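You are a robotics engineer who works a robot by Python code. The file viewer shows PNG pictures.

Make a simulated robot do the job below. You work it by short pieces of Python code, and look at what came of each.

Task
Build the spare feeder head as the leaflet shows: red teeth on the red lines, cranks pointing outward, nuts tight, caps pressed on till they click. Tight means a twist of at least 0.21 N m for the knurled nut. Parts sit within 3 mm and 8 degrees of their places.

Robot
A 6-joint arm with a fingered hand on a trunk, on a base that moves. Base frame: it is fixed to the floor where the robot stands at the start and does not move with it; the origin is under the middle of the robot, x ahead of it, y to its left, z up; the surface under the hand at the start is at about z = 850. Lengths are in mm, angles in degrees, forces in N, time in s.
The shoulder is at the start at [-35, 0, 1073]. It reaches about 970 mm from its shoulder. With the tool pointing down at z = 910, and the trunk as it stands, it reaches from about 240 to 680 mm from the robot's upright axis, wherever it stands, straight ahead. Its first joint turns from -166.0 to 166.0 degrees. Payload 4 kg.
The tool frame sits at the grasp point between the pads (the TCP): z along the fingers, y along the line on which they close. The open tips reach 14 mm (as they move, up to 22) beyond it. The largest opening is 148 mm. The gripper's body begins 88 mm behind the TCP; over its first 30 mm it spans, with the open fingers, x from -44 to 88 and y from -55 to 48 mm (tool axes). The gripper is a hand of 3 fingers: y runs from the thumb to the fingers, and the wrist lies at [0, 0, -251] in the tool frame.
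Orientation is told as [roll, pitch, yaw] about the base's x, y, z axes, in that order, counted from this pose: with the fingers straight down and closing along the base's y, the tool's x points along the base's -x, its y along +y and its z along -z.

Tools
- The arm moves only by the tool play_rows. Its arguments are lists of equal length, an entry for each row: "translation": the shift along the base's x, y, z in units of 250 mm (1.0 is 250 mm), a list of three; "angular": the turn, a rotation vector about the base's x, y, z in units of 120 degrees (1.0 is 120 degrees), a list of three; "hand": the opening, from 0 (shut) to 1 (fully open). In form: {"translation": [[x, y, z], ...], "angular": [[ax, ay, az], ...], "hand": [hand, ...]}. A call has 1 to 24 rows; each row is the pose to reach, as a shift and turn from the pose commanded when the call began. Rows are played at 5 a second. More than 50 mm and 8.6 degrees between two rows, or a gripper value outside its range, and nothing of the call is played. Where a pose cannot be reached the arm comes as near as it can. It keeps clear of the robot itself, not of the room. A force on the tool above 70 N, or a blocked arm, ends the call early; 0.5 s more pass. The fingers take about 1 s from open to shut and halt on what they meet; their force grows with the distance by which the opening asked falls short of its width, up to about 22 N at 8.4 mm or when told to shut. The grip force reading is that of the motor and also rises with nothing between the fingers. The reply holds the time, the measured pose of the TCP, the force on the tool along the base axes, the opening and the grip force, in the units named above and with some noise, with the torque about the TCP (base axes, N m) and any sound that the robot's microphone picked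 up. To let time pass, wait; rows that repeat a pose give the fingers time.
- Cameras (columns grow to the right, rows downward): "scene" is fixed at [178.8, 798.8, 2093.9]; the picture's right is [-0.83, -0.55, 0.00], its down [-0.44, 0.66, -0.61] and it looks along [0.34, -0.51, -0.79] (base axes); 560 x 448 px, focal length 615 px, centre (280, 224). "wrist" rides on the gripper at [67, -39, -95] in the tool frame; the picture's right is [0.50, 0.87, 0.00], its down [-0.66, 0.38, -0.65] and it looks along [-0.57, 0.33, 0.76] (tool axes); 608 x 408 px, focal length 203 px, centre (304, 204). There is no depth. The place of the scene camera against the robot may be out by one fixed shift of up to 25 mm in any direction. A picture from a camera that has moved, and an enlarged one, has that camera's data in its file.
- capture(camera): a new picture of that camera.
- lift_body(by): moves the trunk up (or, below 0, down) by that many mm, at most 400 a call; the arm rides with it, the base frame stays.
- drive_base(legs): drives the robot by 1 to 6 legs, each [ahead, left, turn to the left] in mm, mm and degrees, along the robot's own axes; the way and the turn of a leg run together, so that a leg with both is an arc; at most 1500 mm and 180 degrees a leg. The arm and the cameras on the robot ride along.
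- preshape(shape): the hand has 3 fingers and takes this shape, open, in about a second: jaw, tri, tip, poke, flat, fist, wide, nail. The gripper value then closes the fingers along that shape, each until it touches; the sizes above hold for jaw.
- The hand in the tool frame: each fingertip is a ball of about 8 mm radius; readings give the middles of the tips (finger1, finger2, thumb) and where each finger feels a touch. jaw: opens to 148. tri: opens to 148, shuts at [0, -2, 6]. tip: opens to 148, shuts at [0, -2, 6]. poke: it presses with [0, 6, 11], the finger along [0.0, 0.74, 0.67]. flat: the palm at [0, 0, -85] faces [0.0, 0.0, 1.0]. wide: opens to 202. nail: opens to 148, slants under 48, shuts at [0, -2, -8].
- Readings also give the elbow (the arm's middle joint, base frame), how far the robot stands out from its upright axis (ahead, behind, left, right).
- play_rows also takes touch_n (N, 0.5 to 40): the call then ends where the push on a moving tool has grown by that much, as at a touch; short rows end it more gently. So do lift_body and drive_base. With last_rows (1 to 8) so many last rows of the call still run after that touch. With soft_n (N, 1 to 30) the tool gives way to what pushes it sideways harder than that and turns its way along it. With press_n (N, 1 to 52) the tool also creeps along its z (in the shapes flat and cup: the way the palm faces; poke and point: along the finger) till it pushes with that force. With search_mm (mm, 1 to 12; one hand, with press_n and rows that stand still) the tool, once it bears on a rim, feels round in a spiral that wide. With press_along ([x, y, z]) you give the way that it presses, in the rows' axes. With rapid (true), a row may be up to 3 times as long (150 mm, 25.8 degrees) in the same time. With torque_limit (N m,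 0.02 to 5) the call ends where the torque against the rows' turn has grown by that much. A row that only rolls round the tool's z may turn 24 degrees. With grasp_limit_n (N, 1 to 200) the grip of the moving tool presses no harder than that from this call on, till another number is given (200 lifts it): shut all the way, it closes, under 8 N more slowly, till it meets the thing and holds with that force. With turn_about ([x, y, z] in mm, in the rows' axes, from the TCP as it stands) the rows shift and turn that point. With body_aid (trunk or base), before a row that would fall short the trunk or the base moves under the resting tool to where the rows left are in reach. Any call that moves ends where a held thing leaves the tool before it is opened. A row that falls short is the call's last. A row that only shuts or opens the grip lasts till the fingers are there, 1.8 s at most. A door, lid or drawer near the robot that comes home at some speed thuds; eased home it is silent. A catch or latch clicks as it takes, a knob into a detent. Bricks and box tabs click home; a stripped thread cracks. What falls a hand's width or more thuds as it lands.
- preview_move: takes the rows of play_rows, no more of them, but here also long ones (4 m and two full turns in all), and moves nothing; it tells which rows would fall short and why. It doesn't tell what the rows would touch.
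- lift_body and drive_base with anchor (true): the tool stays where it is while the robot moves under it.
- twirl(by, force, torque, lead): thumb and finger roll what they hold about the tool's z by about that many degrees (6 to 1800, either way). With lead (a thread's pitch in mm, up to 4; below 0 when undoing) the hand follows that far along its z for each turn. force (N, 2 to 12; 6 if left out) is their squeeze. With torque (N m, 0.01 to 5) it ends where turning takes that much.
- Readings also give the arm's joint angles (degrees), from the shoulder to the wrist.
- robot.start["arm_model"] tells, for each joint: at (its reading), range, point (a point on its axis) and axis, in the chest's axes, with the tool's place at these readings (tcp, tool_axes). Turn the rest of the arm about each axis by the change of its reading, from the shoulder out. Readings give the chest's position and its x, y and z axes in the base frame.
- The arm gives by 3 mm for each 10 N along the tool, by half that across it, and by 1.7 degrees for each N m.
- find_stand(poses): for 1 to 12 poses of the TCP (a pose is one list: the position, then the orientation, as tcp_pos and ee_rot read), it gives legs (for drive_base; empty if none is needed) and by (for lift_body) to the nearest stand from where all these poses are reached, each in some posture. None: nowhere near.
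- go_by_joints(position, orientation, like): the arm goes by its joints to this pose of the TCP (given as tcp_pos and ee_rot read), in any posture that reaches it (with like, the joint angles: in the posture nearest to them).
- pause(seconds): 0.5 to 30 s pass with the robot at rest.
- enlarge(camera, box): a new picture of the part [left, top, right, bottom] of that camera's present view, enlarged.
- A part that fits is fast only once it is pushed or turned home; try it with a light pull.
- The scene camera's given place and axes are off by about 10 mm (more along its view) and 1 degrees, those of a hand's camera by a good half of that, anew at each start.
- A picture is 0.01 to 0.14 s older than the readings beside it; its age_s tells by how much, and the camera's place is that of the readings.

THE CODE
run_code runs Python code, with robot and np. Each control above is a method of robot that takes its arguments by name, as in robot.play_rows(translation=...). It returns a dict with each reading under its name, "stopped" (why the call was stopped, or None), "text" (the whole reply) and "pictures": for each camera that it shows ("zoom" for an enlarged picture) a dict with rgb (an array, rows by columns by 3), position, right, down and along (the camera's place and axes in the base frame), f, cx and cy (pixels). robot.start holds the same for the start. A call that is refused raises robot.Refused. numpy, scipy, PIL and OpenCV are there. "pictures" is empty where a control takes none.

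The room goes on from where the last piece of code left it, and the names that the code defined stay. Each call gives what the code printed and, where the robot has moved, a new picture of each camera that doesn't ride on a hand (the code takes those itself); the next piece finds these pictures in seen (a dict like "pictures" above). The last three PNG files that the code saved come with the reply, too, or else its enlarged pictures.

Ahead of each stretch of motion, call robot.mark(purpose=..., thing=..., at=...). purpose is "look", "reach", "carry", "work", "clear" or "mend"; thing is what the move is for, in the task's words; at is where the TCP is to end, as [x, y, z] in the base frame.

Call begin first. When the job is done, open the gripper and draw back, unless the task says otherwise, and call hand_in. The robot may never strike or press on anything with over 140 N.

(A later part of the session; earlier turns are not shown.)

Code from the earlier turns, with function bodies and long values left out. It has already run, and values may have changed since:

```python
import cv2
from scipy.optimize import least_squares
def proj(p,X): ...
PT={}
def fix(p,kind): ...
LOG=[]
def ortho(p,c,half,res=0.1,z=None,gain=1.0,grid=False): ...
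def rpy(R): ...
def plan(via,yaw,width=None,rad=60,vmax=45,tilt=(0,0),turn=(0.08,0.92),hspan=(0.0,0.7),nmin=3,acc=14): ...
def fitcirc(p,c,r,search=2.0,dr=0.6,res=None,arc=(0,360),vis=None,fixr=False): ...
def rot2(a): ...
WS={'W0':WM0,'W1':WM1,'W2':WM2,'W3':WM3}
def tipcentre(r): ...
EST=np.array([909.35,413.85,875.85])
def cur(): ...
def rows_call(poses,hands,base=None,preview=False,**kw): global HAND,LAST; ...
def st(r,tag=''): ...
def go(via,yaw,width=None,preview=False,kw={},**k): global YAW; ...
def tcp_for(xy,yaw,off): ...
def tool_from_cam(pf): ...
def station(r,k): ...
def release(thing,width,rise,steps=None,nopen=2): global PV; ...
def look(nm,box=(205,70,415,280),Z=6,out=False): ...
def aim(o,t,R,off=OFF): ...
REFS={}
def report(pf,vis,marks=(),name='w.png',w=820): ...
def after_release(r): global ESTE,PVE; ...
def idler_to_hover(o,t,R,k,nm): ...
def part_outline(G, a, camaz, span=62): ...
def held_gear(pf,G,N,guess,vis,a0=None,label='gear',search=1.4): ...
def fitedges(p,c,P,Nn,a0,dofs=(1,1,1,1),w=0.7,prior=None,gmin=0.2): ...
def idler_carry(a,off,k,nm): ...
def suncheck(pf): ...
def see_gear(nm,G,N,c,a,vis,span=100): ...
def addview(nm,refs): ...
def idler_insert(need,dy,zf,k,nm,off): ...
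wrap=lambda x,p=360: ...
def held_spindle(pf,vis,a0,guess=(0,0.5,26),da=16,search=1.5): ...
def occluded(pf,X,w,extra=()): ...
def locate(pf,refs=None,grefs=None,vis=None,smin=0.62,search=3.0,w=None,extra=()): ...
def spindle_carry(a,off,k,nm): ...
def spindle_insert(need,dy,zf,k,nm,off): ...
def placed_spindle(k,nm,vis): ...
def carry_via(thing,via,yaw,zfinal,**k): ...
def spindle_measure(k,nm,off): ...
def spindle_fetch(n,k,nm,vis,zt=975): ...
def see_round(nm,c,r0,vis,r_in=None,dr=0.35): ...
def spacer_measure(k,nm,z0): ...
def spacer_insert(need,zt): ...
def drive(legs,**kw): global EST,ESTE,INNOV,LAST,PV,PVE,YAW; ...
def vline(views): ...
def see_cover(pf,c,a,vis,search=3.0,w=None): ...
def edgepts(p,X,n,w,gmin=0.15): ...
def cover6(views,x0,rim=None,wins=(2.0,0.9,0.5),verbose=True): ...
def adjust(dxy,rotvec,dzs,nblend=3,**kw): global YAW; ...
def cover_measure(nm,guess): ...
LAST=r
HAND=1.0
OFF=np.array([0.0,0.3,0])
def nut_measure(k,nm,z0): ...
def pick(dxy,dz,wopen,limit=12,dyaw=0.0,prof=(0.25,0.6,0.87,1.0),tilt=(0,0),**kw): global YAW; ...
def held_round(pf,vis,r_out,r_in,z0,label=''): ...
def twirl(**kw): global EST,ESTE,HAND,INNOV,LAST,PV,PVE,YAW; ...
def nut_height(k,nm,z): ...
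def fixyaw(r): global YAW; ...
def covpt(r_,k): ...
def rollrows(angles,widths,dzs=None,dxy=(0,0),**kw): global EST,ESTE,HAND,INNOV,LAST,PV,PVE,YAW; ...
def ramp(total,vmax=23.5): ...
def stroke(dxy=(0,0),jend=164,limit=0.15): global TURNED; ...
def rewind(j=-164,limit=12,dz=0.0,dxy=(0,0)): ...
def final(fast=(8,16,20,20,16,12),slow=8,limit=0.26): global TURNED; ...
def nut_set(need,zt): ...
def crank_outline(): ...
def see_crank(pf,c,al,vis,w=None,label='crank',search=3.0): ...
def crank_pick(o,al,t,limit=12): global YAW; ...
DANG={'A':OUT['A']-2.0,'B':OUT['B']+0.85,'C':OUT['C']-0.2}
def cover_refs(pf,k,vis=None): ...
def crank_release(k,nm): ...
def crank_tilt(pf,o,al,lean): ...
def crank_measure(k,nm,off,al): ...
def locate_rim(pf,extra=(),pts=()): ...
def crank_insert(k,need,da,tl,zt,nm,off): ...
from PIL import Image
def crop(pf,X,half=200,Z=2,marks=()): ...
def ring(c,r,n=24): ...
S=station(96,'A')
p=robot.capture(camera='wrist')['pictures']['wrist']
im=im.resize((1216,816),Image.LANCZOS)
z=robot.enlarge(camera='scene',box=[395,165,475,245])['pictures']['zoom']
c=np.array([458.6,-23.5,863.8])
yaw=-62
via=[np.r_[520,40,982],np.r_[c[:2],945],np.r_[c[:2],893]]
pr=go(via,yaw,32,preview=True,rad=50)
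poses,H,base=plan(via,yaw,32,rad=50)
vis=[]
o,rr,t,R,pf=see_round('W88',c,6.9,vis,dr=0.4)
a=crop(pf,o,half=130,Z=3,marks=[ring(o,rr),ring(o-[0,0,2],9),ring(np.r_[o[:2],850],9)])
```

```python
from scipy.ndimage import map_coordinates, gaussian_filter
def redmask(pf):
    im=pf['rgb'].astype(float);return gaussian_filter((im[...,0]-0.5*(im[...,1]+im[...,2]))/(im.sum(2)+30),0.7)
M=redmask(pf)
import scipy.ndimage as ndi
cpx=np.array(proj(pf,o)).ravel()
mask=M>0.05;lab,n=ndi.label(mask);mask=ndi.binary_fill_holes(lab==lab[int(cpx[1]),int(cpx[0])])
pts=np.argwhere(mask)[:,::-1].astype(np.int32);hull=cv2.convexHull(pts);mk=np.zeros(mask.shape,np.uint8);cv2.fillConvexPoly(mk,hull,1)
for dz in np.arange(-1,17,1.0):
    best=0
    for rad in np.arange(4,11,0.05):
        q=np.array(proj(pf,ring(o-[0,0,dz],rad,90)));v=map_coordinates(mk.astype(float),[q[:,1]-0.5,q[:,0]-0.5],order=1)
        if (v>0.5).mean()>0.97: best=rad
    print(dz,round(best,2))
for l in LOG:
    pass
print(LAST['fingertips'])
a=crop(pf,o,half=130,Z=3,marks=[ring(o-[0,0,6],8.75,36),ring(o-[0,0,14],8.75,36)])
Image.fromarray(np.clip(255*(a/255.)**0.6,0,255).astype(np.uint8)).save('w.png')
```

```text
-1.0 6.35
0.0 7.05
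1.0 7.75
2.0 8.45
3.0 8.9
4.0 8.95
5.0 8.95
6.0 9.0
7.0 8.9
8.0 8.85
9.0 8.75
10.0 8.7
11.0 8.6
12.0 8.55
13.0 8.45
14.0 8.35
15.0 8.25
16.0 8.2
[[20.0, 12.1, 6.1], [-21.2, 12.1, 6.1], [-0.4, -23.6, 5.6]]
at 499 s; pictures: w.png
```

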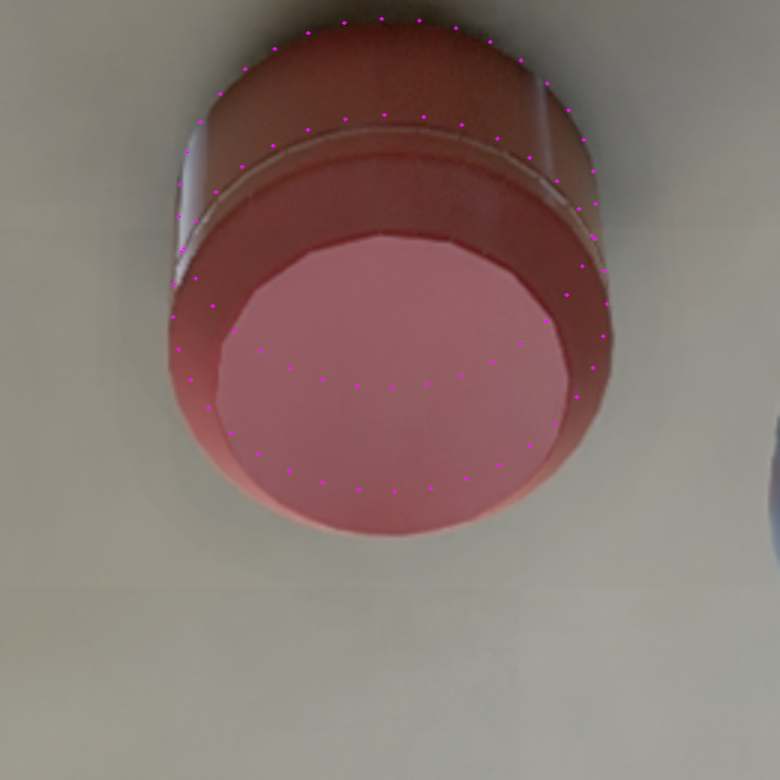

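```python
import re
for l in LOG:
    d={}
    for line in l.splitlines():
        if ':' in line:
            k,v=line.split(':',1);d[k]=v.strip()
    try: z=eval(d['tcp_pos'])[2]
    except: continue
    if z<874: print(d['time_s'],d['tcp_pos'],'F',d['contact_force'],'w',d['width'],'g',d['grasp_force'],d.get('shape'),'tipz',[x[2] for x in eval(d['fingertips'])],'touch',d.get('touch'), [k for k in d if k.startswith('stopped')])
Image.new('RGB',(8,8)).save('w.png')
```

```text
127.8 [709.8, 154.4, 873.9] F [-0.6, -0.3, 0.1] w 14.4 g 12.3 jaw tipz [5.0, 6.1, 4.7] touch [[8.0, 5.4, 5.6], [-6.4, 3.5, 6.1], [0.0, -7.7, 4.9]] []
142.5 [720.7, 284.6, 873.0] F [-0.5, -0.7, -0.8] w 11.6 g 8.0 jaw tipz [6.2, 6.5, 6.3] touch [[9.0, 5.5, 5.8], [-6.8, 3.1, 6.1], [1.5, -8.6, 5.9]] []
200.4 [404.2, -237.0, 866.7] F [0.1, 0.1, 0.5] w 21.6 g 7.8 tip tipz [6.3, 5.2, 4.7] touch [[12.6, 7.3, 6.3], [-10.7, 7.2, 5.7], [1.9, -12.8, 5.7]] []
321.3 [715.4, 210.0, 867.2] F [0.8, -0.1, 0.4] w 23.2 g 8.7 tip tipz [5.3, 5.6, 6.0] touch [[10.8, 5.5, 5.1], [-13.8, 6.5, 6.5], [-1.2, -13.1, 5.2]] []
385.1 [897.5, 272.3, 867.7] F [-0.3, 1.4, -0.6] w 22.9 g 8.2 tip tipz [5.3, 5.1, 6.2] touch [[11.7, 8.4, 4.5], [-13.4, 8.0, 4.7], [1.3, -12.0, 5.7]] []
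445.5 [373.4, -89.4, 867.3] F [0.4, -0.5, -1.0] w 26.2 g 11.8 tip tipz [6.2, 4.7, 5.4] touch [[12.6, 8.9, 5.0], [-12.0, 9.0, 4.4], [-0.5, -13.5, 5.3]] []
465.8 [470.3, -297.4, 865.2] F [-0.6, -0.5, -0.6] w 31.0 g 12.4 tip tipz [4.0, 2.9, 5.4] touch [[13.1, 5.0, 3.3], [-9.4, 5.7, 4.5], [1.3, -17.2, 4.9]] []
483.8 [474.7, -181.0, 865.1] F [0.1, 0.5, -0.7] w 25.2 g 8.9 tip tipz [5.8, 5.8, 5.5] touch [[11.6, 9.1, 6.1], [-12.6, 9.1, 5.9], [-0.5, -13.6, 5.1]] []
at 499 s; pictures: w.png
```

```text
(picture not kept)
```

```python
r=pick(aim(o,t,R,OFF),-(t[2]-865.1),29,limit=12)
def see_cap(pf,c,vis,search=2.5,label=''):
    t,R=tool_from_cam(pf);o,rr,s=fitcirc(pf,c,6.88,search=search,dr=0.3,vis=vis);p0=pf['position'];X=p0+(o-p0)*RCAP/rr
    print(' ',label,'cap top',X,'r seen',round(rr,3),'score',round(s,2),'in tool',R.T@(X-t),'(at assumed z',R.T@(o-t),') tips',tipcentre(LAST)[0]);return X,R.T@(X-t)
RCAP=6.85
pf,t,R=look('W89');vis=[];X,off=see_cap(pf,np.r_[(t+R@OFF)[:2],863.8],vis,label='held');report(pf,vis,w=700)
```

```text
pick t 501.8 | stop None | est [457.6  -23.02 866.02] innov [0.62 1.35 0.81] rpy [ -0.04   0.06 -62.33] | F [-0.2, -0.1, -0.4] T [-0.01, 0.0, 0.02] w 13.6 g 10.4 {'mean force': [0.11, 0.51, 0.27], 'touch': [[8.1, 4.3, 6.3], [-6.8, 3.9, 6.1], [0.7, -8.9, 5.9]]}
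   >> mean force: [0.11, 0.51, 0.27]
   tips [[13.3, 7.3, 5.0], [-10.9, 6.8, 4.6], [-0.4, -14.2, 5.9]] (array([ 1.35, -0.2 ]), np.float64(14.108824235923008))
  held cap top [453.04 -20.85 868.05] r seen 7.167 score 1.28 in tool [ 3.42 -2.65 -1.42] (at assumed z [ 0.44 -0.81  2.82] ) tips [ 1.35 -0.2 ]
at 502 s; pictures: scene, w.png
```

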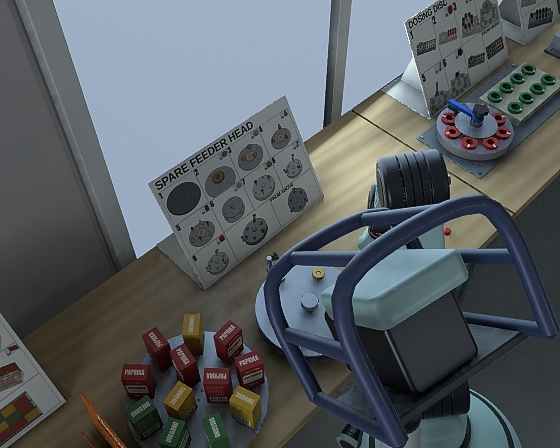

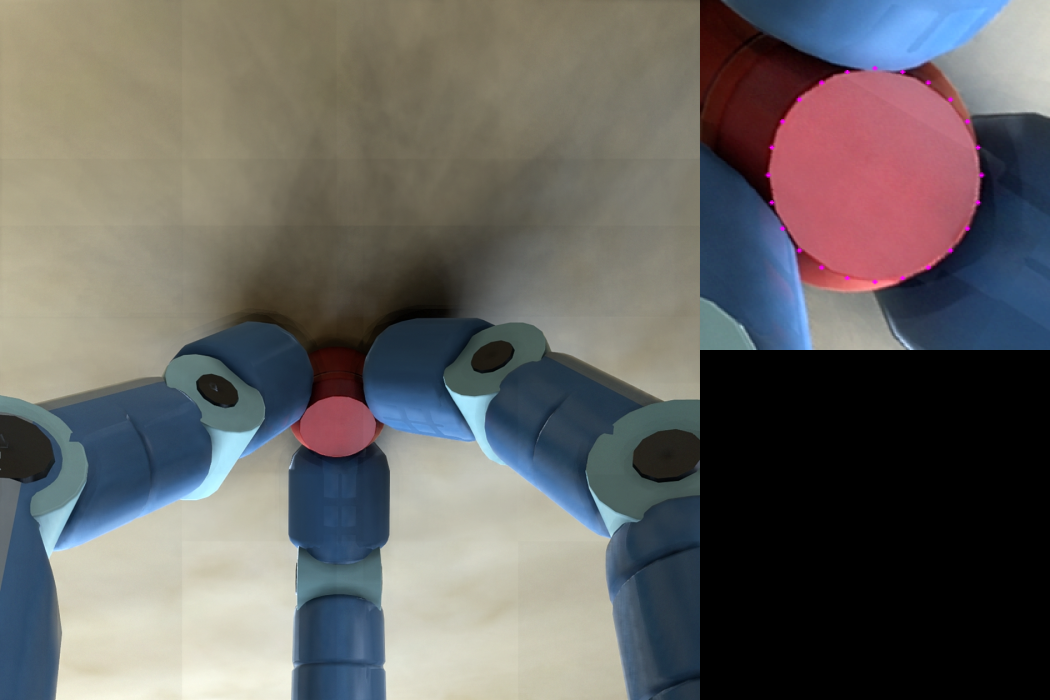

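```python
def see_cap(pf,c,vis,label='',rref=None):
    t,R=tool_from_cam(pf);half=14;res=0.05;im=ortho(pf,c,half,res).astype(float);N=im.shape[0]
    red=(im[...,0]-0.5*(im[...,1]+im[...,2]))/(im.sum(2)+30);L=gaussian_filter(im,(1.5,1.5,0))
    o,rr,s=fitcirc(pf,c,6.88,search=3,dr=0.3);cc=o[:2]-np.array(c)[:2]
    def samp(A,x,y): return map_coordinates(A,[(half-y)/res-0.5,(x+half)/res-0.5],order=1)
    for it in range(2):
        P=[];good=[]
        for a in np.radians(np.arange(0,360,3)):
            rs=np.arange(5.6,8.2,0.02);x=cc[0]+rs*np.cos(a);y=cc[1]+rs*np.sin(a)
            C=np.stack([samp(L[...,k],x,y) for k in range(3)],1);d=np.linalg.norm(C-C[:15].mean(0),axis=1);g=np.gradient(d)
            thr=max(0.35*g.max(),0.25);i=np.argmax(g>thr)
            while i+1<len(g) and g[i+1]>g[i]: i+=1
            j=min(i+20,len(rs)-1);P.append([x[i],y[i]]);good.append(samp(red,x[j:j+1],y[j:j+1])[0]>0.06 and g[i]>0.25)
        P=np.array(P);good=np.array(good)
        f=lambda x:np.r_[(np.linalg.norm(P[good]-x[:2],axis=1)-x[2])/0.08,(np.linalg.norm(P[~good]-x[:2],axis=1)-x[2])/0.25*0.3]
        sol=least_squares(f,np.r_[cc,6.9],loss='cauchy');cc=sol.x[:2];rr=sol.x[2]
    o=np.r_[np.array(c)[:2]+cc,c[2]];p0=pf['position'];X=p0+(o-p0)*(rref or RCAP)/rr
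    v=np.clip(im*1.3,0,255).astype(np.uint8)
    for p_,g_ in zip(P,good): cv2.circle(v,(int((p_[0]+half)/res),int((half-p_[1])/res)),2,(0,255,0) if g_ else (255,255,0),-1)
    vis.append(v)
    print(' ',label,'r seen',round(rr,3),'n',good.sum(),'at assumed z',o,'in tool',R.T@(o-t),'| by size',X,'in tool',R.T@(X-t),'tips',tipcentre(LAST)[0]);return o,rr,X
vis=[];t,R=tool_from_cam(pf);o,rr,X=see_cap(pf,np.r_[(t+R@OFF)[:2],863.8],vis,'held');print(t)
pf88=fix(WS['W88'],'wrist') if 'W88' in WS else None
if pf88 is not None: o0,r0,X0=see_cap(pf88,np.array([457.5,-24.05,863.8]),vis,'hover')
report(pf,vis,w=700)
```

```text
held r seen 6.975 n 62 at assumed z [455.89 -22.54 863.8 ] in tool [ 0.6  -0.89  2.82] | by size [454.68 -21.81 865.52] in tool [ 1.81 -1.63  1.1 ] tips [ 1.35 -0.2 ]
[456.97 -22.66 866.62]
  hover r seen 6.862 n 96 at assumed z [457.54 -24.07 863.8 ] in tool [ 1.57 -0.71 28.51] | by size [457.42 -24.01 864.01] in tool [ 1.68 -0.78 28.3 ] tips [ 1.35 -0.2 ]
at 502 s; pictures: w.png
```

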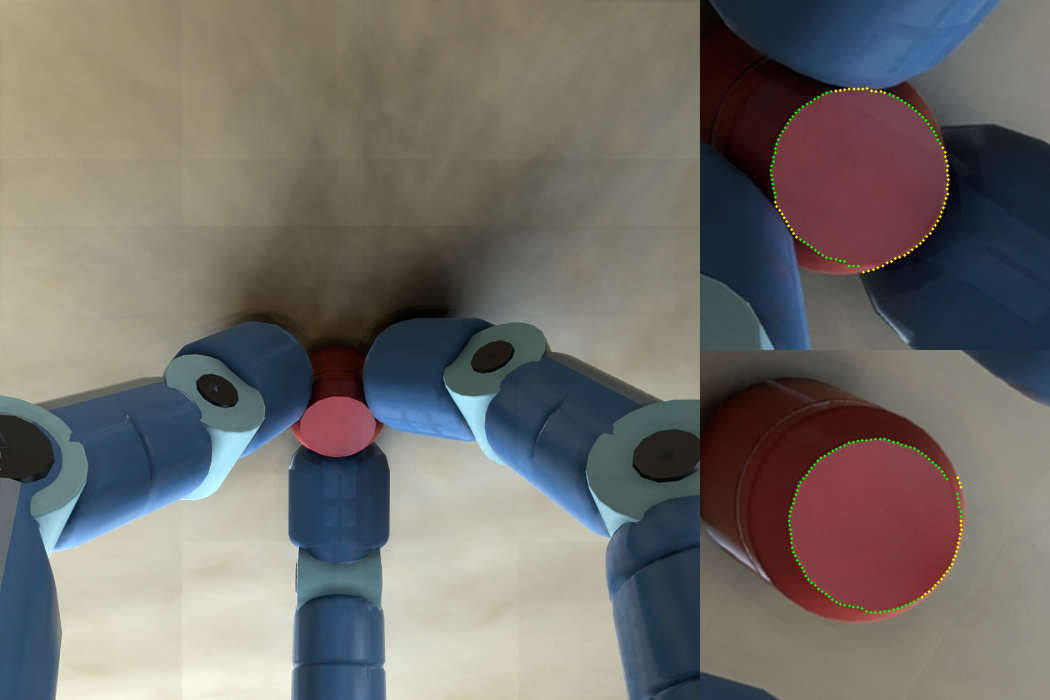

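```python
RCAP=6.91;off=np.array([1.2,-1.2,1.9]);yaw=-122.6;xy=tcp_for(station(96,'A'),yaw,off)
r=carry_via('cap',[np.r_[EST[:2],955],[545,70,980],np.r_[xy,980],np.r_[xy,954]],yaw,940.5,rad=50,turn=(0.15,0.85))
def cap_measure(k,nm,off,fit_tip=True):
    pf,t,R=look(nm,box=(70,0,540,300),Z=5);vis=[];hp=t+R@off;S=station(96,k);a_=DANG[k]
    po=np.r_[S+rot2(a_)@[34,0],925];ex=[(hp,hp+[0,0,-14],10),(np.r_[S,919],po-[0,0,6],14),(po,po+np.r_[rot2(a_)@[0,-8],30],16)]
    pf=locate(pf,extra=ex);pf=locate_rim(pf,ex);cover_refs(pf,k);t,R=tool_from_cam(pf)
    o,rr,X=see_cap(pf,t+R@off,vis,'held');print('need (held offset)',S-o[:2],'need (by size)',S-X[:2],'tcp',t)
    vis.append(np.clip(crop(pf,np.r_[S,930],half=130,Z=2,marks=[ring(np.r_[S,933.1],2.6,12),ring(np.r_[S,925],6,12)])*1.5,0,255).astype(np.uint8))
    report(pf,vis,w=820);return pf,o,X,t,R
pf,o,X,t,R=cap_measure('A','W90',off)
```

```text
13 rows; every row is in reach
go 13 rows t 504.7 | stop None | est [616.9  149.05 954.71] innov [0.11 1.02 0.9 ] rpy [  -0.1    -0.23 -122.59] | F [0.4, 0.4, -0.5] T [-0.02, -0.02, 0.0] w 14.1 g 11.4 {'touch': [[8.7, 4.0, 5.9], [-7.1, 3.3, 6.7], [-0.3, -9.4, 5.3]]}
locate [-0.92 -1.73 -0.45  0.01] {'knob': [-0.02, -0.01], 'stC': [0.01, 0.0]} {}
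   rim fit [-0.52  0.26 -0.2 ] n 59 med 0.045 sectors [0, 1, 6, 7, 9, 10, 11]
   hole A [-0.05  1.27] 0.51
   hole B [-0.13  0.06] 0.99
   rim [-0.01  0.  ] 94 az 0.0 359.0
  held r seen 6.943 n 55 at assumed z [614.86 149.46 952.5 ] in tool [ 0.99 -1.33  1.9 ] | by size [614.87 149.84 952.96] in tool [ 1.31 -1.53  1.45] tips [ 0.09 -0.1 ]
need (held offset) [1.6  0.43] need (by size) [1.59 0.05] tcp [615.46 147.92 954.41]
at 505 s; pictures: scene, w.png
```

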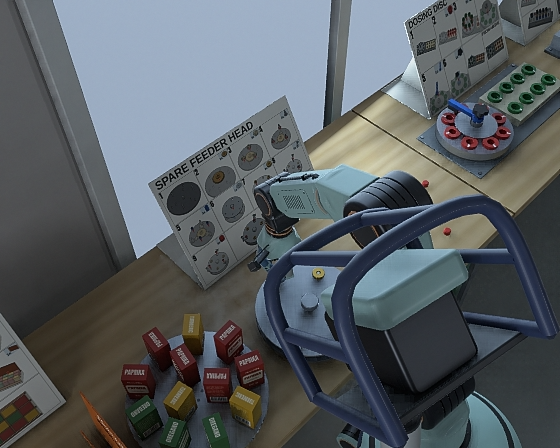

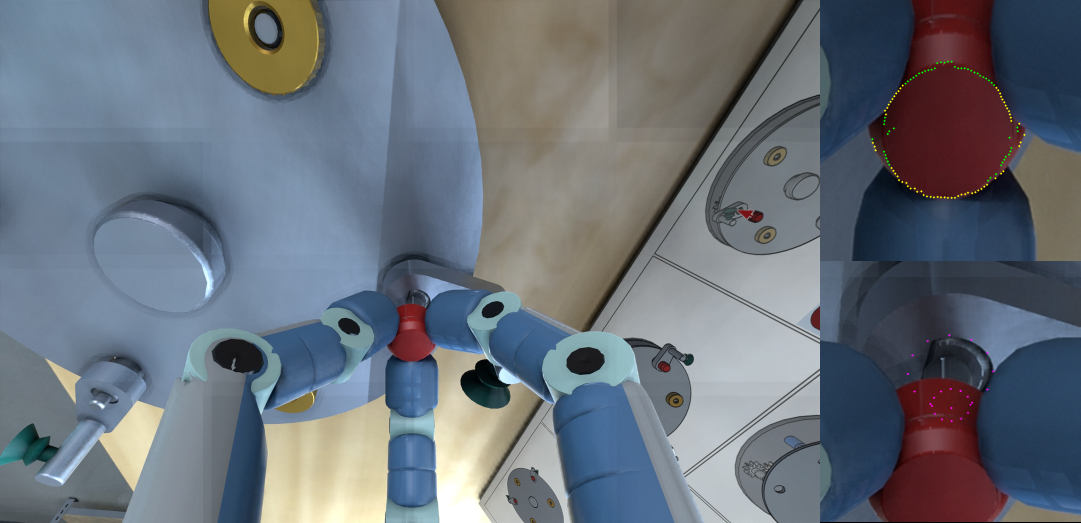

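```python
off=np.array([1.1,-1.4,1.7]);z0=EST[2]
r=adjust(np.array([1.6,0.3]),[0.1,0.2,0],[1.2,1.6,1.6,1.2,1,1,1,1,1,1,1,1,1,1],nblend=2,touch_n=4);print('down',z0-EST[2])
pf,o,X,t,R=cap_measure('A','W91',off)
```

```text
adjust t 508.3 | stop stopped in row 14: the force on the tool changed by as much as was asked; the commanded pose now lies on the row's line, as far along as the tool got | est [617.91 149.74 941.22] innov [-0.6   0.47  2.11] rpy [  -0.15   -0.29 -122.53] | F [-0.7, 0.1, -0.2] T [0.01, 0.01, -0.02] w 14.6 g 11.8 {'touch': [[7.4, 5.0, 4.8], [-7.8, 4.5, 6.0], [0.2, -9.4, 4.8]], 'heard': 'snap'}
   >> heard: snap
down 13.490016618761501
locate [-0.12 -1.62 -0.29  0.04] {'knob': [-0.05, 0.03], 'stC': [0.02, -0.01]} {}
   rim fit [-0.46  0.38 -0.45] n 60 med 0.038 sectors [0, 1, 6, 7, 9, 10, 11]
   hole A [-1.67  0.66] 0.56
   hole B [0.03 0.18] 1.01
   rim [0.03 0.01] 90 az 0.0 359.0
  held r seen 6.863 n 54 at assumed z [616.45 149.69 939.6 ] in tool [ 0.32 -0.97  1.7 ] | by size [616.44 149.15 938.95] in tool [-0.14 -0.69  2.35] tips [-1.08 -0.78]
need (held offset) [0.  0.2] need (by size) [0.01 0.74] tcp [617.11 148.91 941.3 ]
at 508 s; pictures: scene, w.png
```

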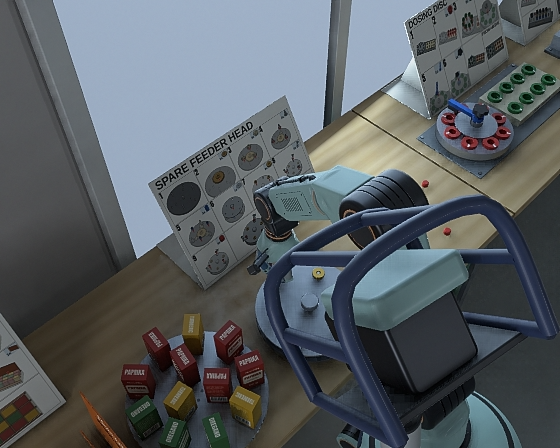

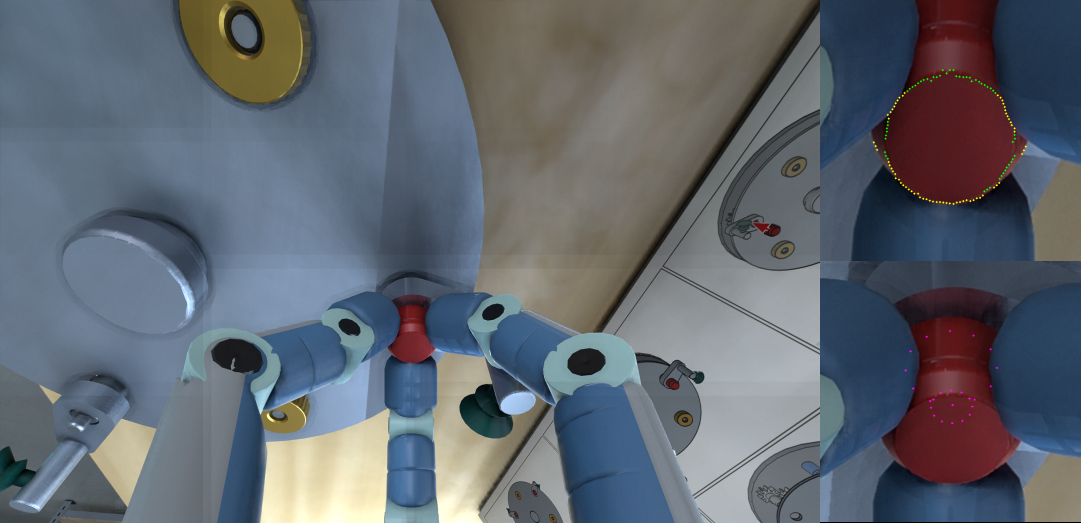

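```python
def cap_pull(dz=(0.6,1.2,1.7,1.7,1.7)):
    t,R=cur();robot.mark(purpose='work',thing='cap',at=(t+[0,0,dz[-1]]).tolist())
    r=rows_call([(t+[0,0,z],R) for z in dz],[HAND]*len(dz),(t,R));st(r,'pull');return r
r=cap_pull()
pf,o,X,t,R=cap_measure('A','W92',off)
```

```text
pull t 509.4 | stop None | est [617.73 149.6  942.74] innov [-0.35 -0.31 -0.37] rpy [  -0.14   -0.3  -122.49] | F [0.2, -0.3, -0.9] T [-0.03, 0.0, 0.01] w 14.8 g 8.5 {'mean force': [0.22, -0.21, -1.45], 'touch': [[8.0, 4.6, 5.2], [-6.6, 4.4, 4.1], [0.4, -8.3, 4.6]]}
   >> mean force: [0.22, -0.21, -1.45]
locate [-0.19 -0.8   0.09 -0.03] {'knob': [0.04, -0.03], 'stC': [-0.02, 0.01]} {}
   rim fit [-0.31  0.23 -0.3 ] n 59 med 0.035 sectors [0, 1, 6, 7, 9, 10, 11]
   hole A [-1.42  0.57] 0.55
   hole B [ 0.05 -0.04] 0.96
   rim [-0.01  0.  ] 95 az 0.0 359.0
  held r seen 6.834 n 52 at assumed z [616.95 150.24 940.56] in tool [ 1.17 -1.11  1.7 ] | by size [616.93 149.36 939.51] in tool [ 0.42 -0.65  2.76] tips [ 0.25 -0.13]
need (held offset) [-0.49 -0.35] need (by size) [-0.48  0.53] tcp [617.26 148.66 942.27]
at 509 s; pictures: scene, w.png
```

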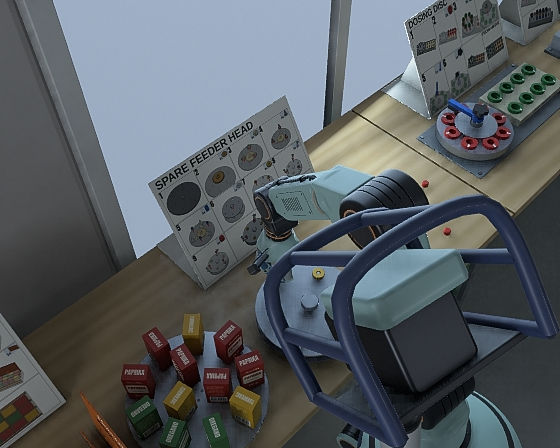

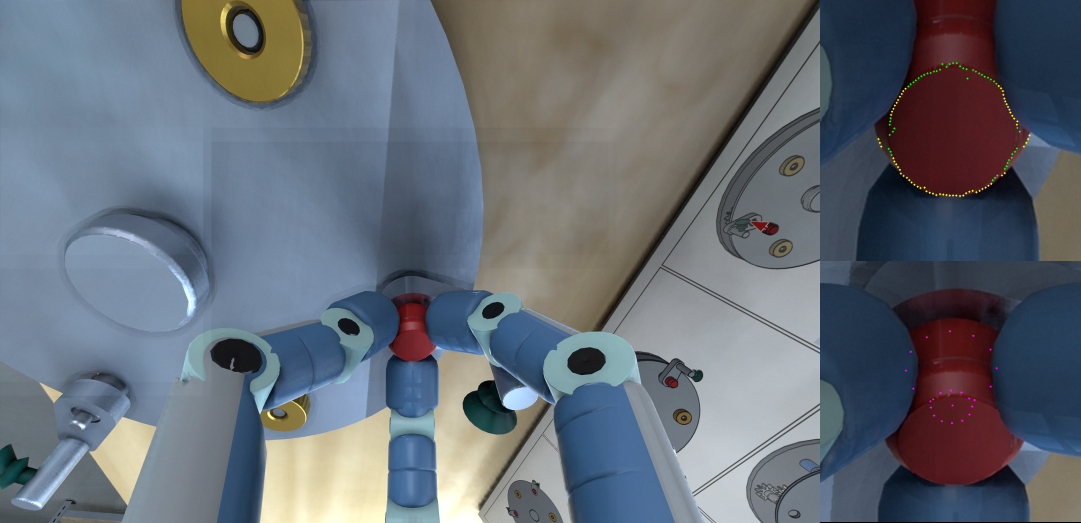

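```python
pfa=pf
t,R=cur();robot.mark(purpose='work',thing='cap',at=(t+[0,0,1.6]).tolist())
r=rows_call([(t+[0,0,z],R) for z in (0.5,1.0,1.5,1.5,1.5)],[HAND]*5,(t,R));st(r,'pull')
pf,o,X,t,R=cap_measure('A','W93',off)
Image.fromarray(np.hstack([np.clip(crop(p_,np.r_[S,930],half=200,Z=1,marks=[ring(np.r_[S,925],12,24),ring(np.r_[S,925],8.7,24),ring(np.r_[S,938.6],6.9,24)])*1.6,0,255).astype(np.uint8) for p_ in (pfa,pf)])).resize((1600,800),Image.BICUBIC).save('b.png')
```

```text
pull t 510.5 | stop None | est [617.62 149.66 943.74] innov [-0.33  0.19 -1.41] rpy [  -0.14   -0.3  -122.5 ] | F [0.2, 0.1, -2.4] T [0.0, 0.01, -0.01] w 14.7 g 8.3 {'mean force': [-0.11, -0.26, -1.87], 'touch': [[7.2, 5.3, 4.7], [-6.9, 3.4, 5.2], [0.2, -9.6, 5.6]]}
   >> mean force: [-0.11, -0.26, -1.87]
locate [ 0.32 -1.42  0.88  0.01] {'knob': [-0.0, 0.03], 'stC': [-0.0, -0.01]} {}
   rim fit [-0.07  0.01 -0.19] n 57 med 0.035 sectors [0, 1, 6, 7, 9, 10, 11]
   hole A [-0.97 -0.11] 0.55
   hole B [ 0.04 -0.01] 0.95
   rim [-0.02  0.01] 92 az 0.0 359.0
  held r seen 6.817 n 54 at assumed z [617.15 149.96 941.34] in tool [ 1.29 -1.13  1.7 ] | by size [617.13 148.89 940.05] in tool [ 0.39 -0.57  2.99] tips [ 0.25 -0.13]
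need (held offset) [-0.69 -0.07] need (by size) [-0.67  1.  ] tcp [617.42 148.27 943.04]
at 511 s; pictures: scene, w.png, b.png
```

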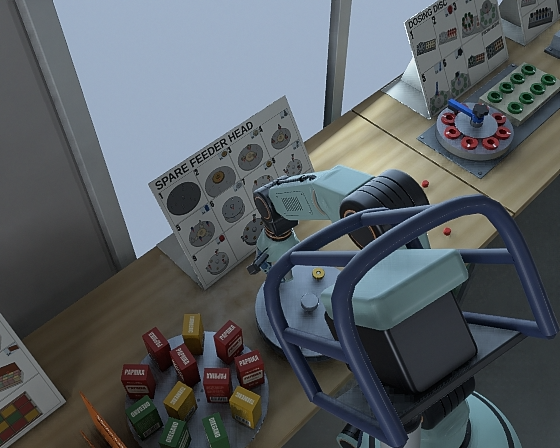

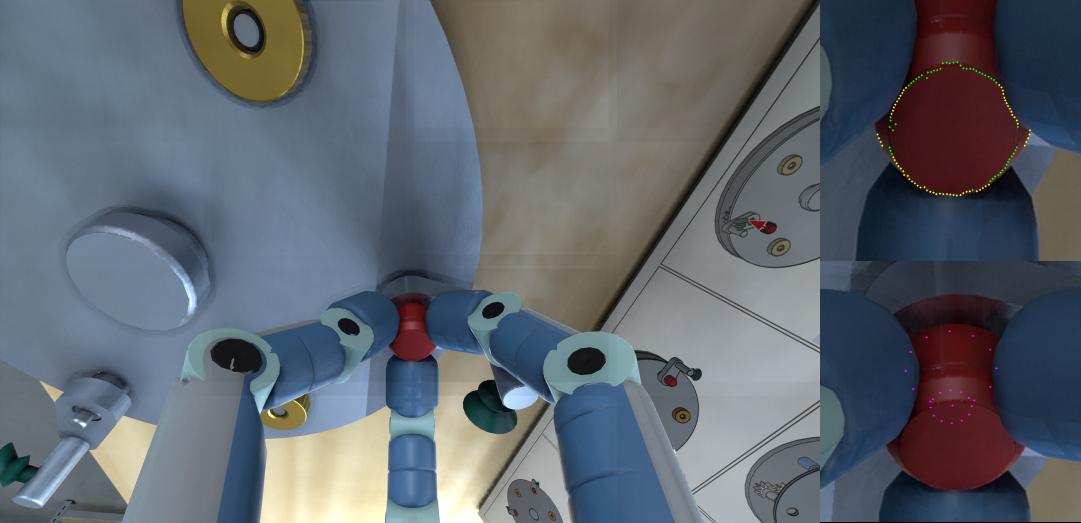

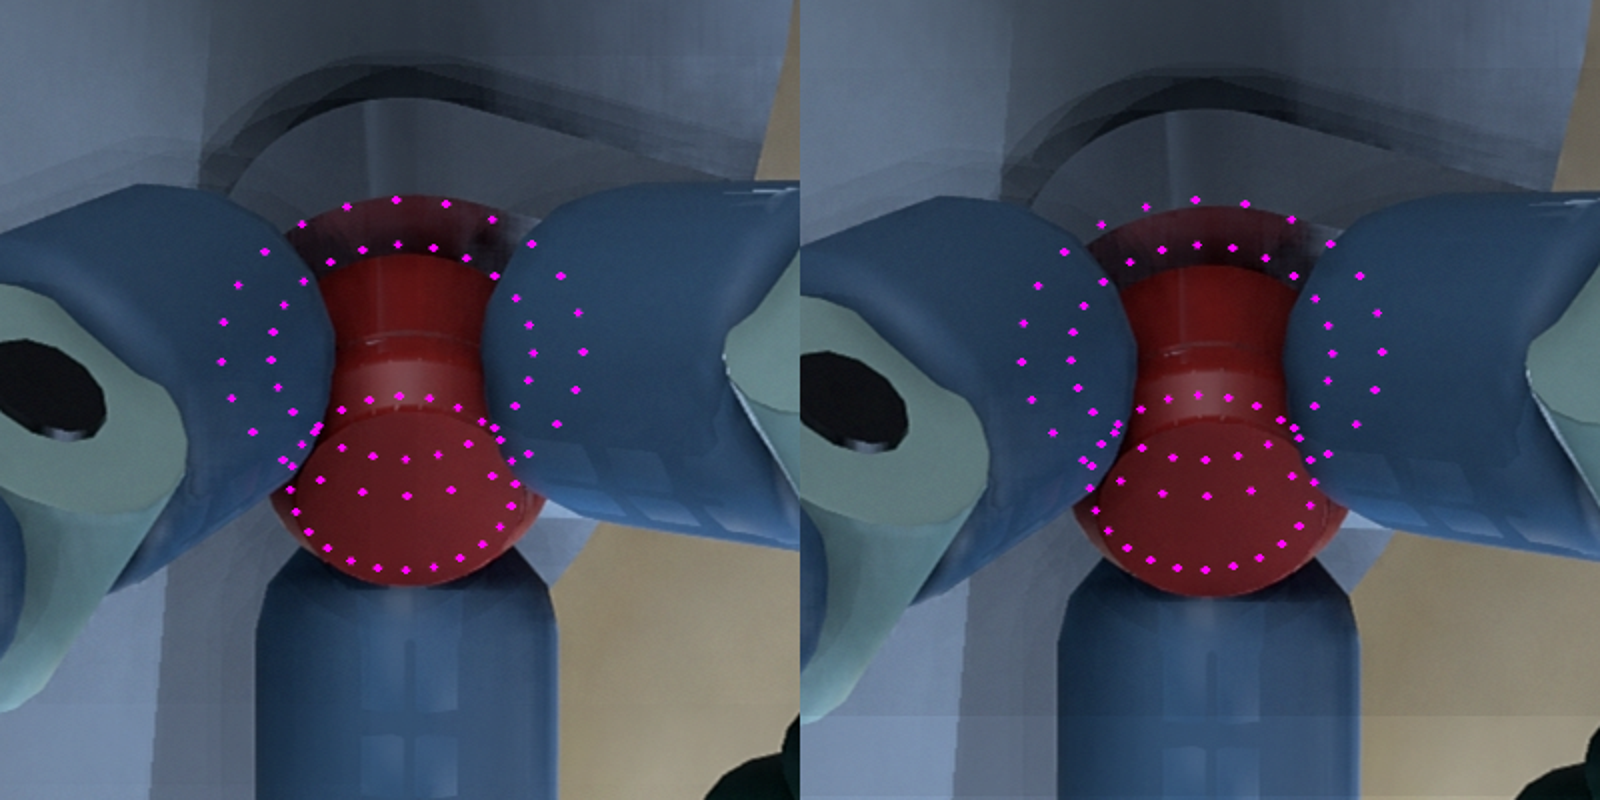

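```python
t,R=cur();robot.mark(purpose='work',thing='cap',at=(t+[0,0,-4]).tolist())
r=rows_call([(t+[0,0,z],R) for z in (-1.2,-2.6,-3.7,-4.2)],[HAND]*4,(t,R));st(r,'seat')
r=release('cap',29,979-EST[2],steps=[0.1,0.38,0.75,1.0]);after_release(r)
def cap_check(k,nm):
    pf,t,R=look(nm,box=(70,0,540,300),Z=5);vis=[];S=station(96,k);a_=DANG[k]
    po=np.r_[S+rot2(a_)@[34,0],925];ex=[(np.r_[S,919],np.r_[S,939],12),(np.r_[S,919],po-[0,0,6],14),(po,po+np.r_[rot2(a_)@[0,-8],30],16)]
    pf=locate(pf,extra=ex);pf=locate_rim(pf,ex);t,R=tool_from_cam(pf)
    o,rr,X=see_cap(pf,np.r_[S,939],vis,'placed');p0=pf['position'];d=o-p0;kk=((S-p0[:2])@d[:2])/(d[:2]@d[:2]);print('   on the axis:',p0+kk*d,'station',S)
    vis.append(np.clip(crop(pf,np.r_[S,930],half=130,Z=2,marks=[ring(np.r_[S,925],12,16),ring(np.r_[S,925],8.7,16)])*1.5,0,255).astype(np.uint8))
    report(pf,vis,w=820);return pf
pf=cap_check('A','W94')
```

```text
seat t 511.8 | stop None | est [617.7  149.98 939.99] innov [0.29 1.16 1.59] rpy [  -0.12   -0.3  -122.49] | F [-1.0, -0.1, 3.6] T [0.02, -0.01, -0.02] w 15.9 g 11.9 {'touch': [[7.7, 4.9, 4.7], [-6.4, 4.6, 5.4], [-0.8, -9.0, 5.1]]}
release t 514.1 | stop None | est [618.47 148.78 978.71] innov [ 1.03 -1.6  -0.38] rpy [  -0.1    -0.31 -122.49] | F [-0.2, 0.1, 0.1] T [0.01, 0.03, 0.02] w 30.9 g 0.2 
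locate [ 0.08 -0.92  0.04  0.  ] {'knob': [-0.0, 0.0], 'stC': [0.0, -0.0]} {}
   rim fit [-0.13  0.13 -0.19] n 88 med 0.036 sectors [0, 1, 6, 7, 9, 10, 11]
  placed r seen 6.905 n 101 at assumed z [616.41 149.53 939.  ] in tool [ 0.63 -2.68 39.41] | by size [616.41 149.47 938.91] in tool [ 0.59 -2.65 39.51] tips [ 0.25 -0.28]
   on the axis: [616.42 149.89 939.61] station [616.46 149.89]
at 514 s; pictures: scene, w.png
```

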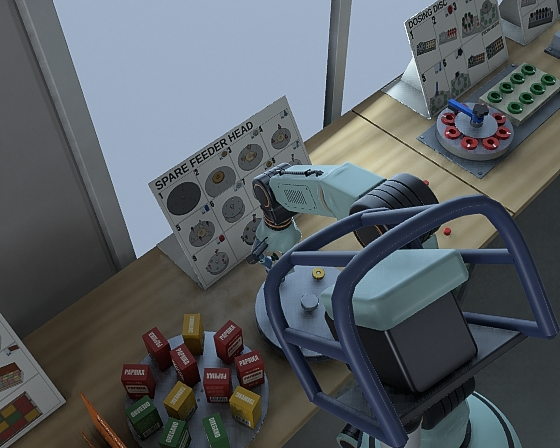

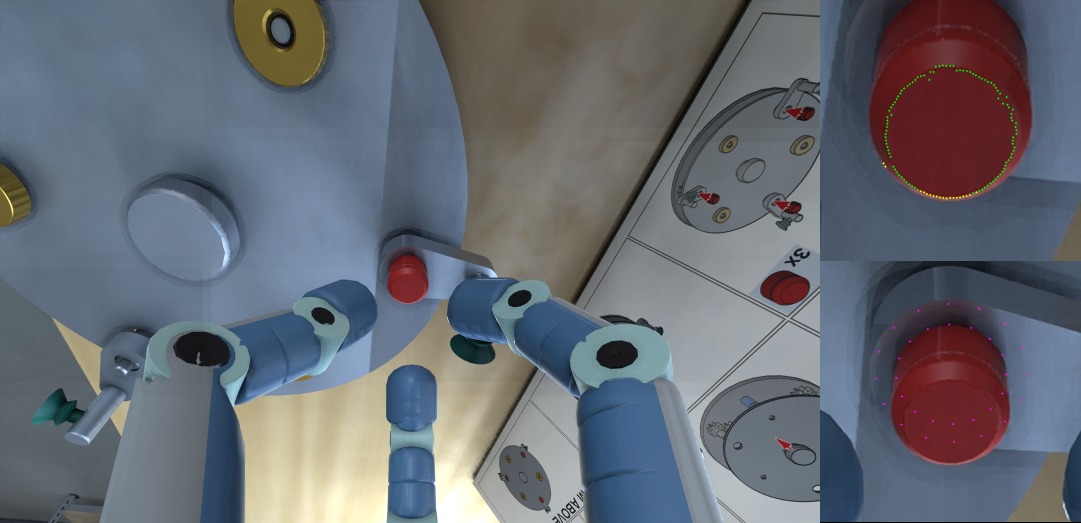

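```python
def cap_reach(c,yaw,mid,nm):
    robot.mark(purpose='reach',thing='cap',at=[float(c[0]),float(c[1]),865.5])
    via=list(mid)+[np.r_[c[:2],945],np.r_[c[:2],893]]
    pr=go(via,yaw,30,preview=True,rad=50);assert 'every row is in reach' in pr['text'],pr['text']
    r=go(via,yaw,30,rad=50)
    pf,t,R=look(nm);vis=[];o1,_,_=fitcirc(pf,c,6.9,search=5,dr=0.3);o,rr,X=see_cap(pf,o1,vis,'hover');print('aim',aim(o,t,R,OFF),aim(X,t,R,OFF),'tcp',t);report(pf,vis,w=600);return o,X,t,R,pf
o,X,t,R,pf=cap_reach(np.array([356.2,-235.3,863.5]),-122.6,[np.r_[520,5,979]],'W95')
```

```text
15 rows; every row is in reach
go 15 rows t 517.4 | stop None | est [ 356.24 -234.7   892.91] innov [ 0.04  0.65 -0.1 ] rpy [  -0.07    0.09 -122.52] | F [1.0, -0.2, 0.2] T [0.01, 0.0, -0.01] w 30.9 g 0.2 
  hover r seen 6.823 n 100 at assumed z [ 355.47 -234.16  863.5 ] in tool [ 0.36 -0.3  28.86] | by size [ 355.46 -235.16  861.95] in tool [-0.5   0.24 30.41] tips [ 0.25 -0.28]
aim [-0.34  0.68] [-0.35 -0.33] tcp [ 355.56 -234.67  892.36]
at 517 s; pictures: scene, w.png
```

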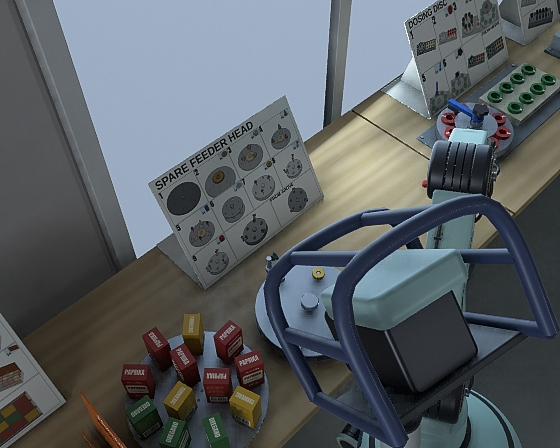

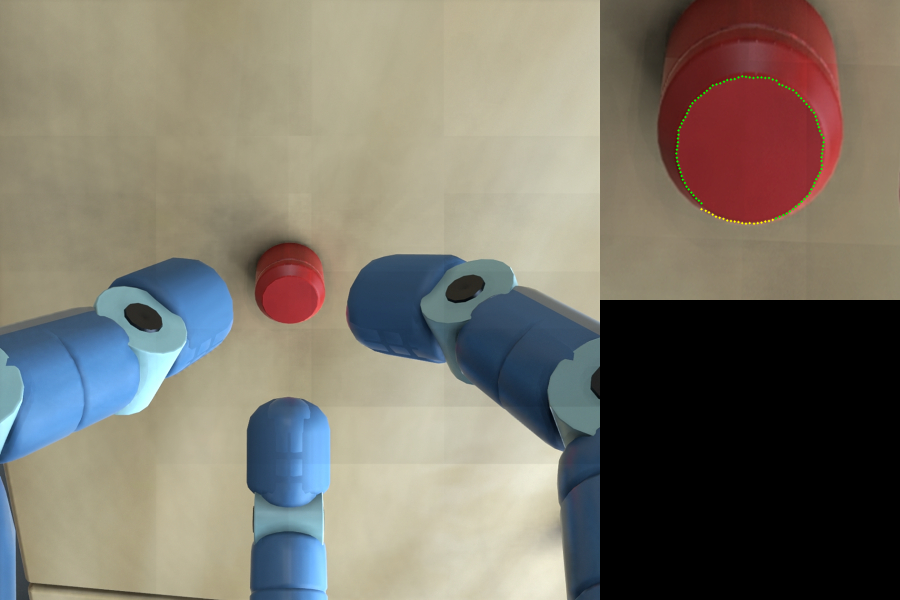

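```python
r=pick(np.array([-0.35,0.2]),-27.7,29,limit=12)
pf,t,R=look('W96');vis=[];o,rr,X=see_cap(pf,t+R@np.array([0.5,-0.8,2.0]),vis,'held');print(t);report(pf,vis,w=600)
```

```text
pick t 519.8 | stop None | est [ 355.7  -234.47  865.07] innov [-0.36  0.05 -0.27] rpy [  -0.03    0.06 -122.49] | F [0.2, 0.0, -0.5] T [0.0, -0.02, 0.0] w 13.2 g 12.2 {'mean force': [0.4, -0.49, -0.03], 'touch': [[6.6, 3.6, 5.2], [-7.8, 5.4, 4.9], [-0.2, -9.1, 6.2]]}
   >> mean force: [0.4, -0.49, -0.03]
   tips [[12.2, 6.1, 6.5], [-13.6, 7.8, 5.7], [-0.4, -14.1, 6.2]] (array([-1.13,  0.39]), np.float64(14.505097699235023))
  held r seen 6.931 n 73 at assumed z [ 355.   -235.12  862.16] in tool [-1.15 -0.61  2.  ] | by size [ 355.   -234.87  862.45] in tool [-0.94 -0.73  1.71] tips [-1.13  0.39]
[ 356.13 -234.47  864.16]
at 520 s; pictures: scene, w.png
```

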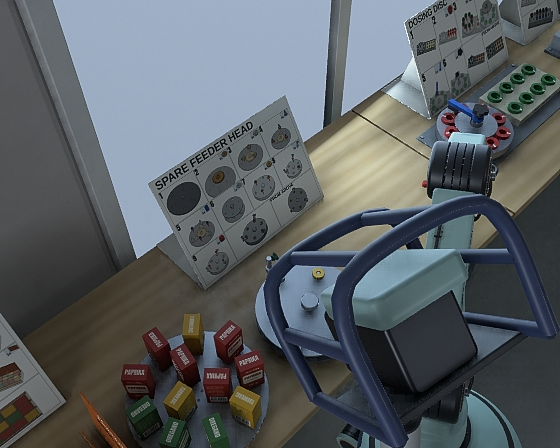

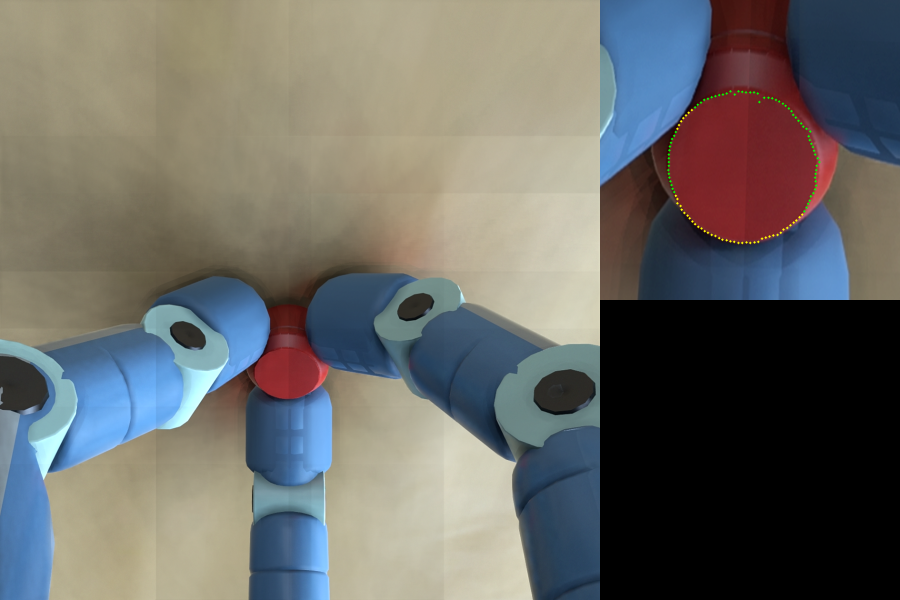

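```python
off=np.array([-1.0,-0.7,1.8]);yaw=-122.6;xy=tcp_for(station(96,'C'),yaw,off)
r=carry_via('cap',[np.r_[EST[:2],945],[495,0,977],np.r_[xy,977],np.r_[xy,953]],yaw,940.5,rad=50)
pf,o,X,t,R=cap_measure('C','W97',off)
```

```text
18 rows; every row is in reach
go 18 rows t 523.9 | stop None | est [495.35 263.04 953.42] innov [0.22 0.2  0.45] rpy [  -0.      0.05 -122.52] | F [-0.6, -0.8, -0.8] T [0.0, 0.01, 0.03] w 13.2 g 12.1 {'touch': [[5.3, 3.0, 5.0], [-8.7, 4.5, 5.1], [-1.2, -9.5, 4.6]]}
locate [-0.17 -2.77 -0.65  0.03] {'knob': [-0.01, 0.62], 'nutb': [0.05, -0.31], 'nuta': [0.26, -0.55], 'stA': [-0.1, 0.01], 'stB': [-0.0, 0.05]} {}
   rim fit [0.23 0.12 0.21] n 98 med 0.039 sectors [0, 1, 2, 3, 4, 6]
   hole B [ 0.04 -0.18] 1.11
   hole C [-1.89  1.25] 0.31
   rim [ 0.1  -0.16] 90 az 17.0 311.0
  held r seen 7.506 n 64 at assumed z [493.09 259.04 951.02] in tool [-2.64 -1.16  1.8 ] | by size [493.34 265.51 958.55] in tool [ 2.95 -4.43 -5.72] tips [-0.63 -0.24]
need (held offset) [0.92 3.35] need (by size) [ 0.67 -3.12] tcp [495.49 260.65 952.82]
at 524 s; pictures: scene, w.png
```

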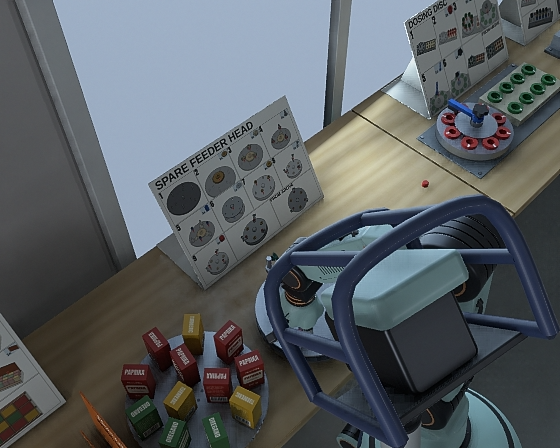

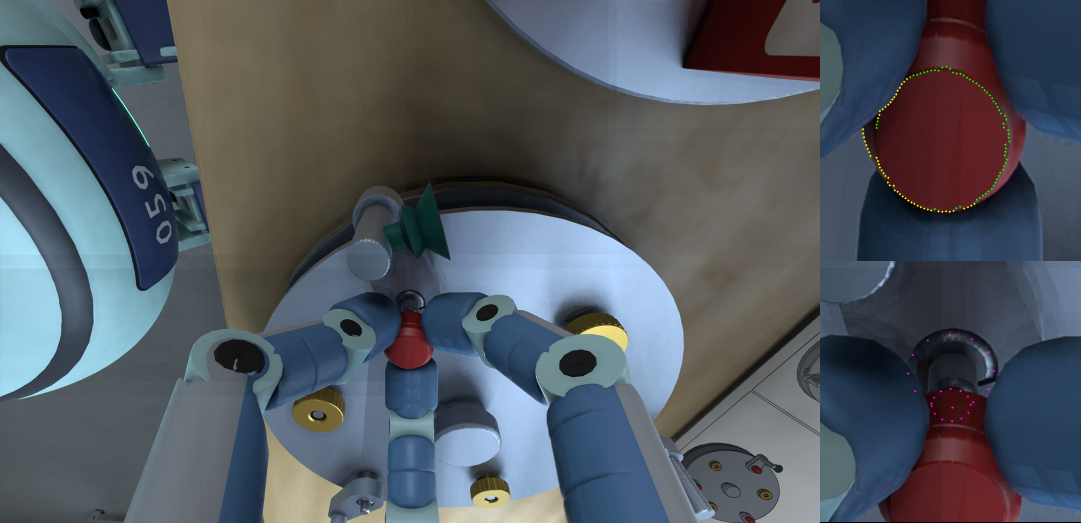

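```python
S=station(96,'C')
def cap_rings(X,tilt=(0,0)):
    ax=np.array([tilt[0],tilt[1],-1.0]);return [ring(X,6.9,24),ring(X+ax*2.8,8.7,24),ring(X+ax*13.8,8.7,24)]
o1,r1,s1=fitcirc(pf,t+R@off,6.9,search=2.5,fixr=True);print(o1,s1,R.T@(o1-t))
pf96=fix(WS['W96'],'wrist');t6,R6=tool_from_cam(pf96)
A_=crop(pf,o1-[0,0,7],half=130,Z=3,marks=cap_rings(o1));X6=t6+R6@np.array([-1.05,-0.67,1.85])
B_=crop(pf96,X6-[0,0,7],half=156,Z=3,marks=cap_rings(X6));B_=cv2.resize(B_,(780,780))
Image.fromarray(np.clip(255*(np.hstack([A_,B_])/255.)**0.6,0,255).astype(np.uint8)).save('w.png')
```

```text
[493.6  258.34 951.02] 0.6401442519125154 [-2.96 -0.36  1.8 ]
at 524 s; pictures: w.png
```

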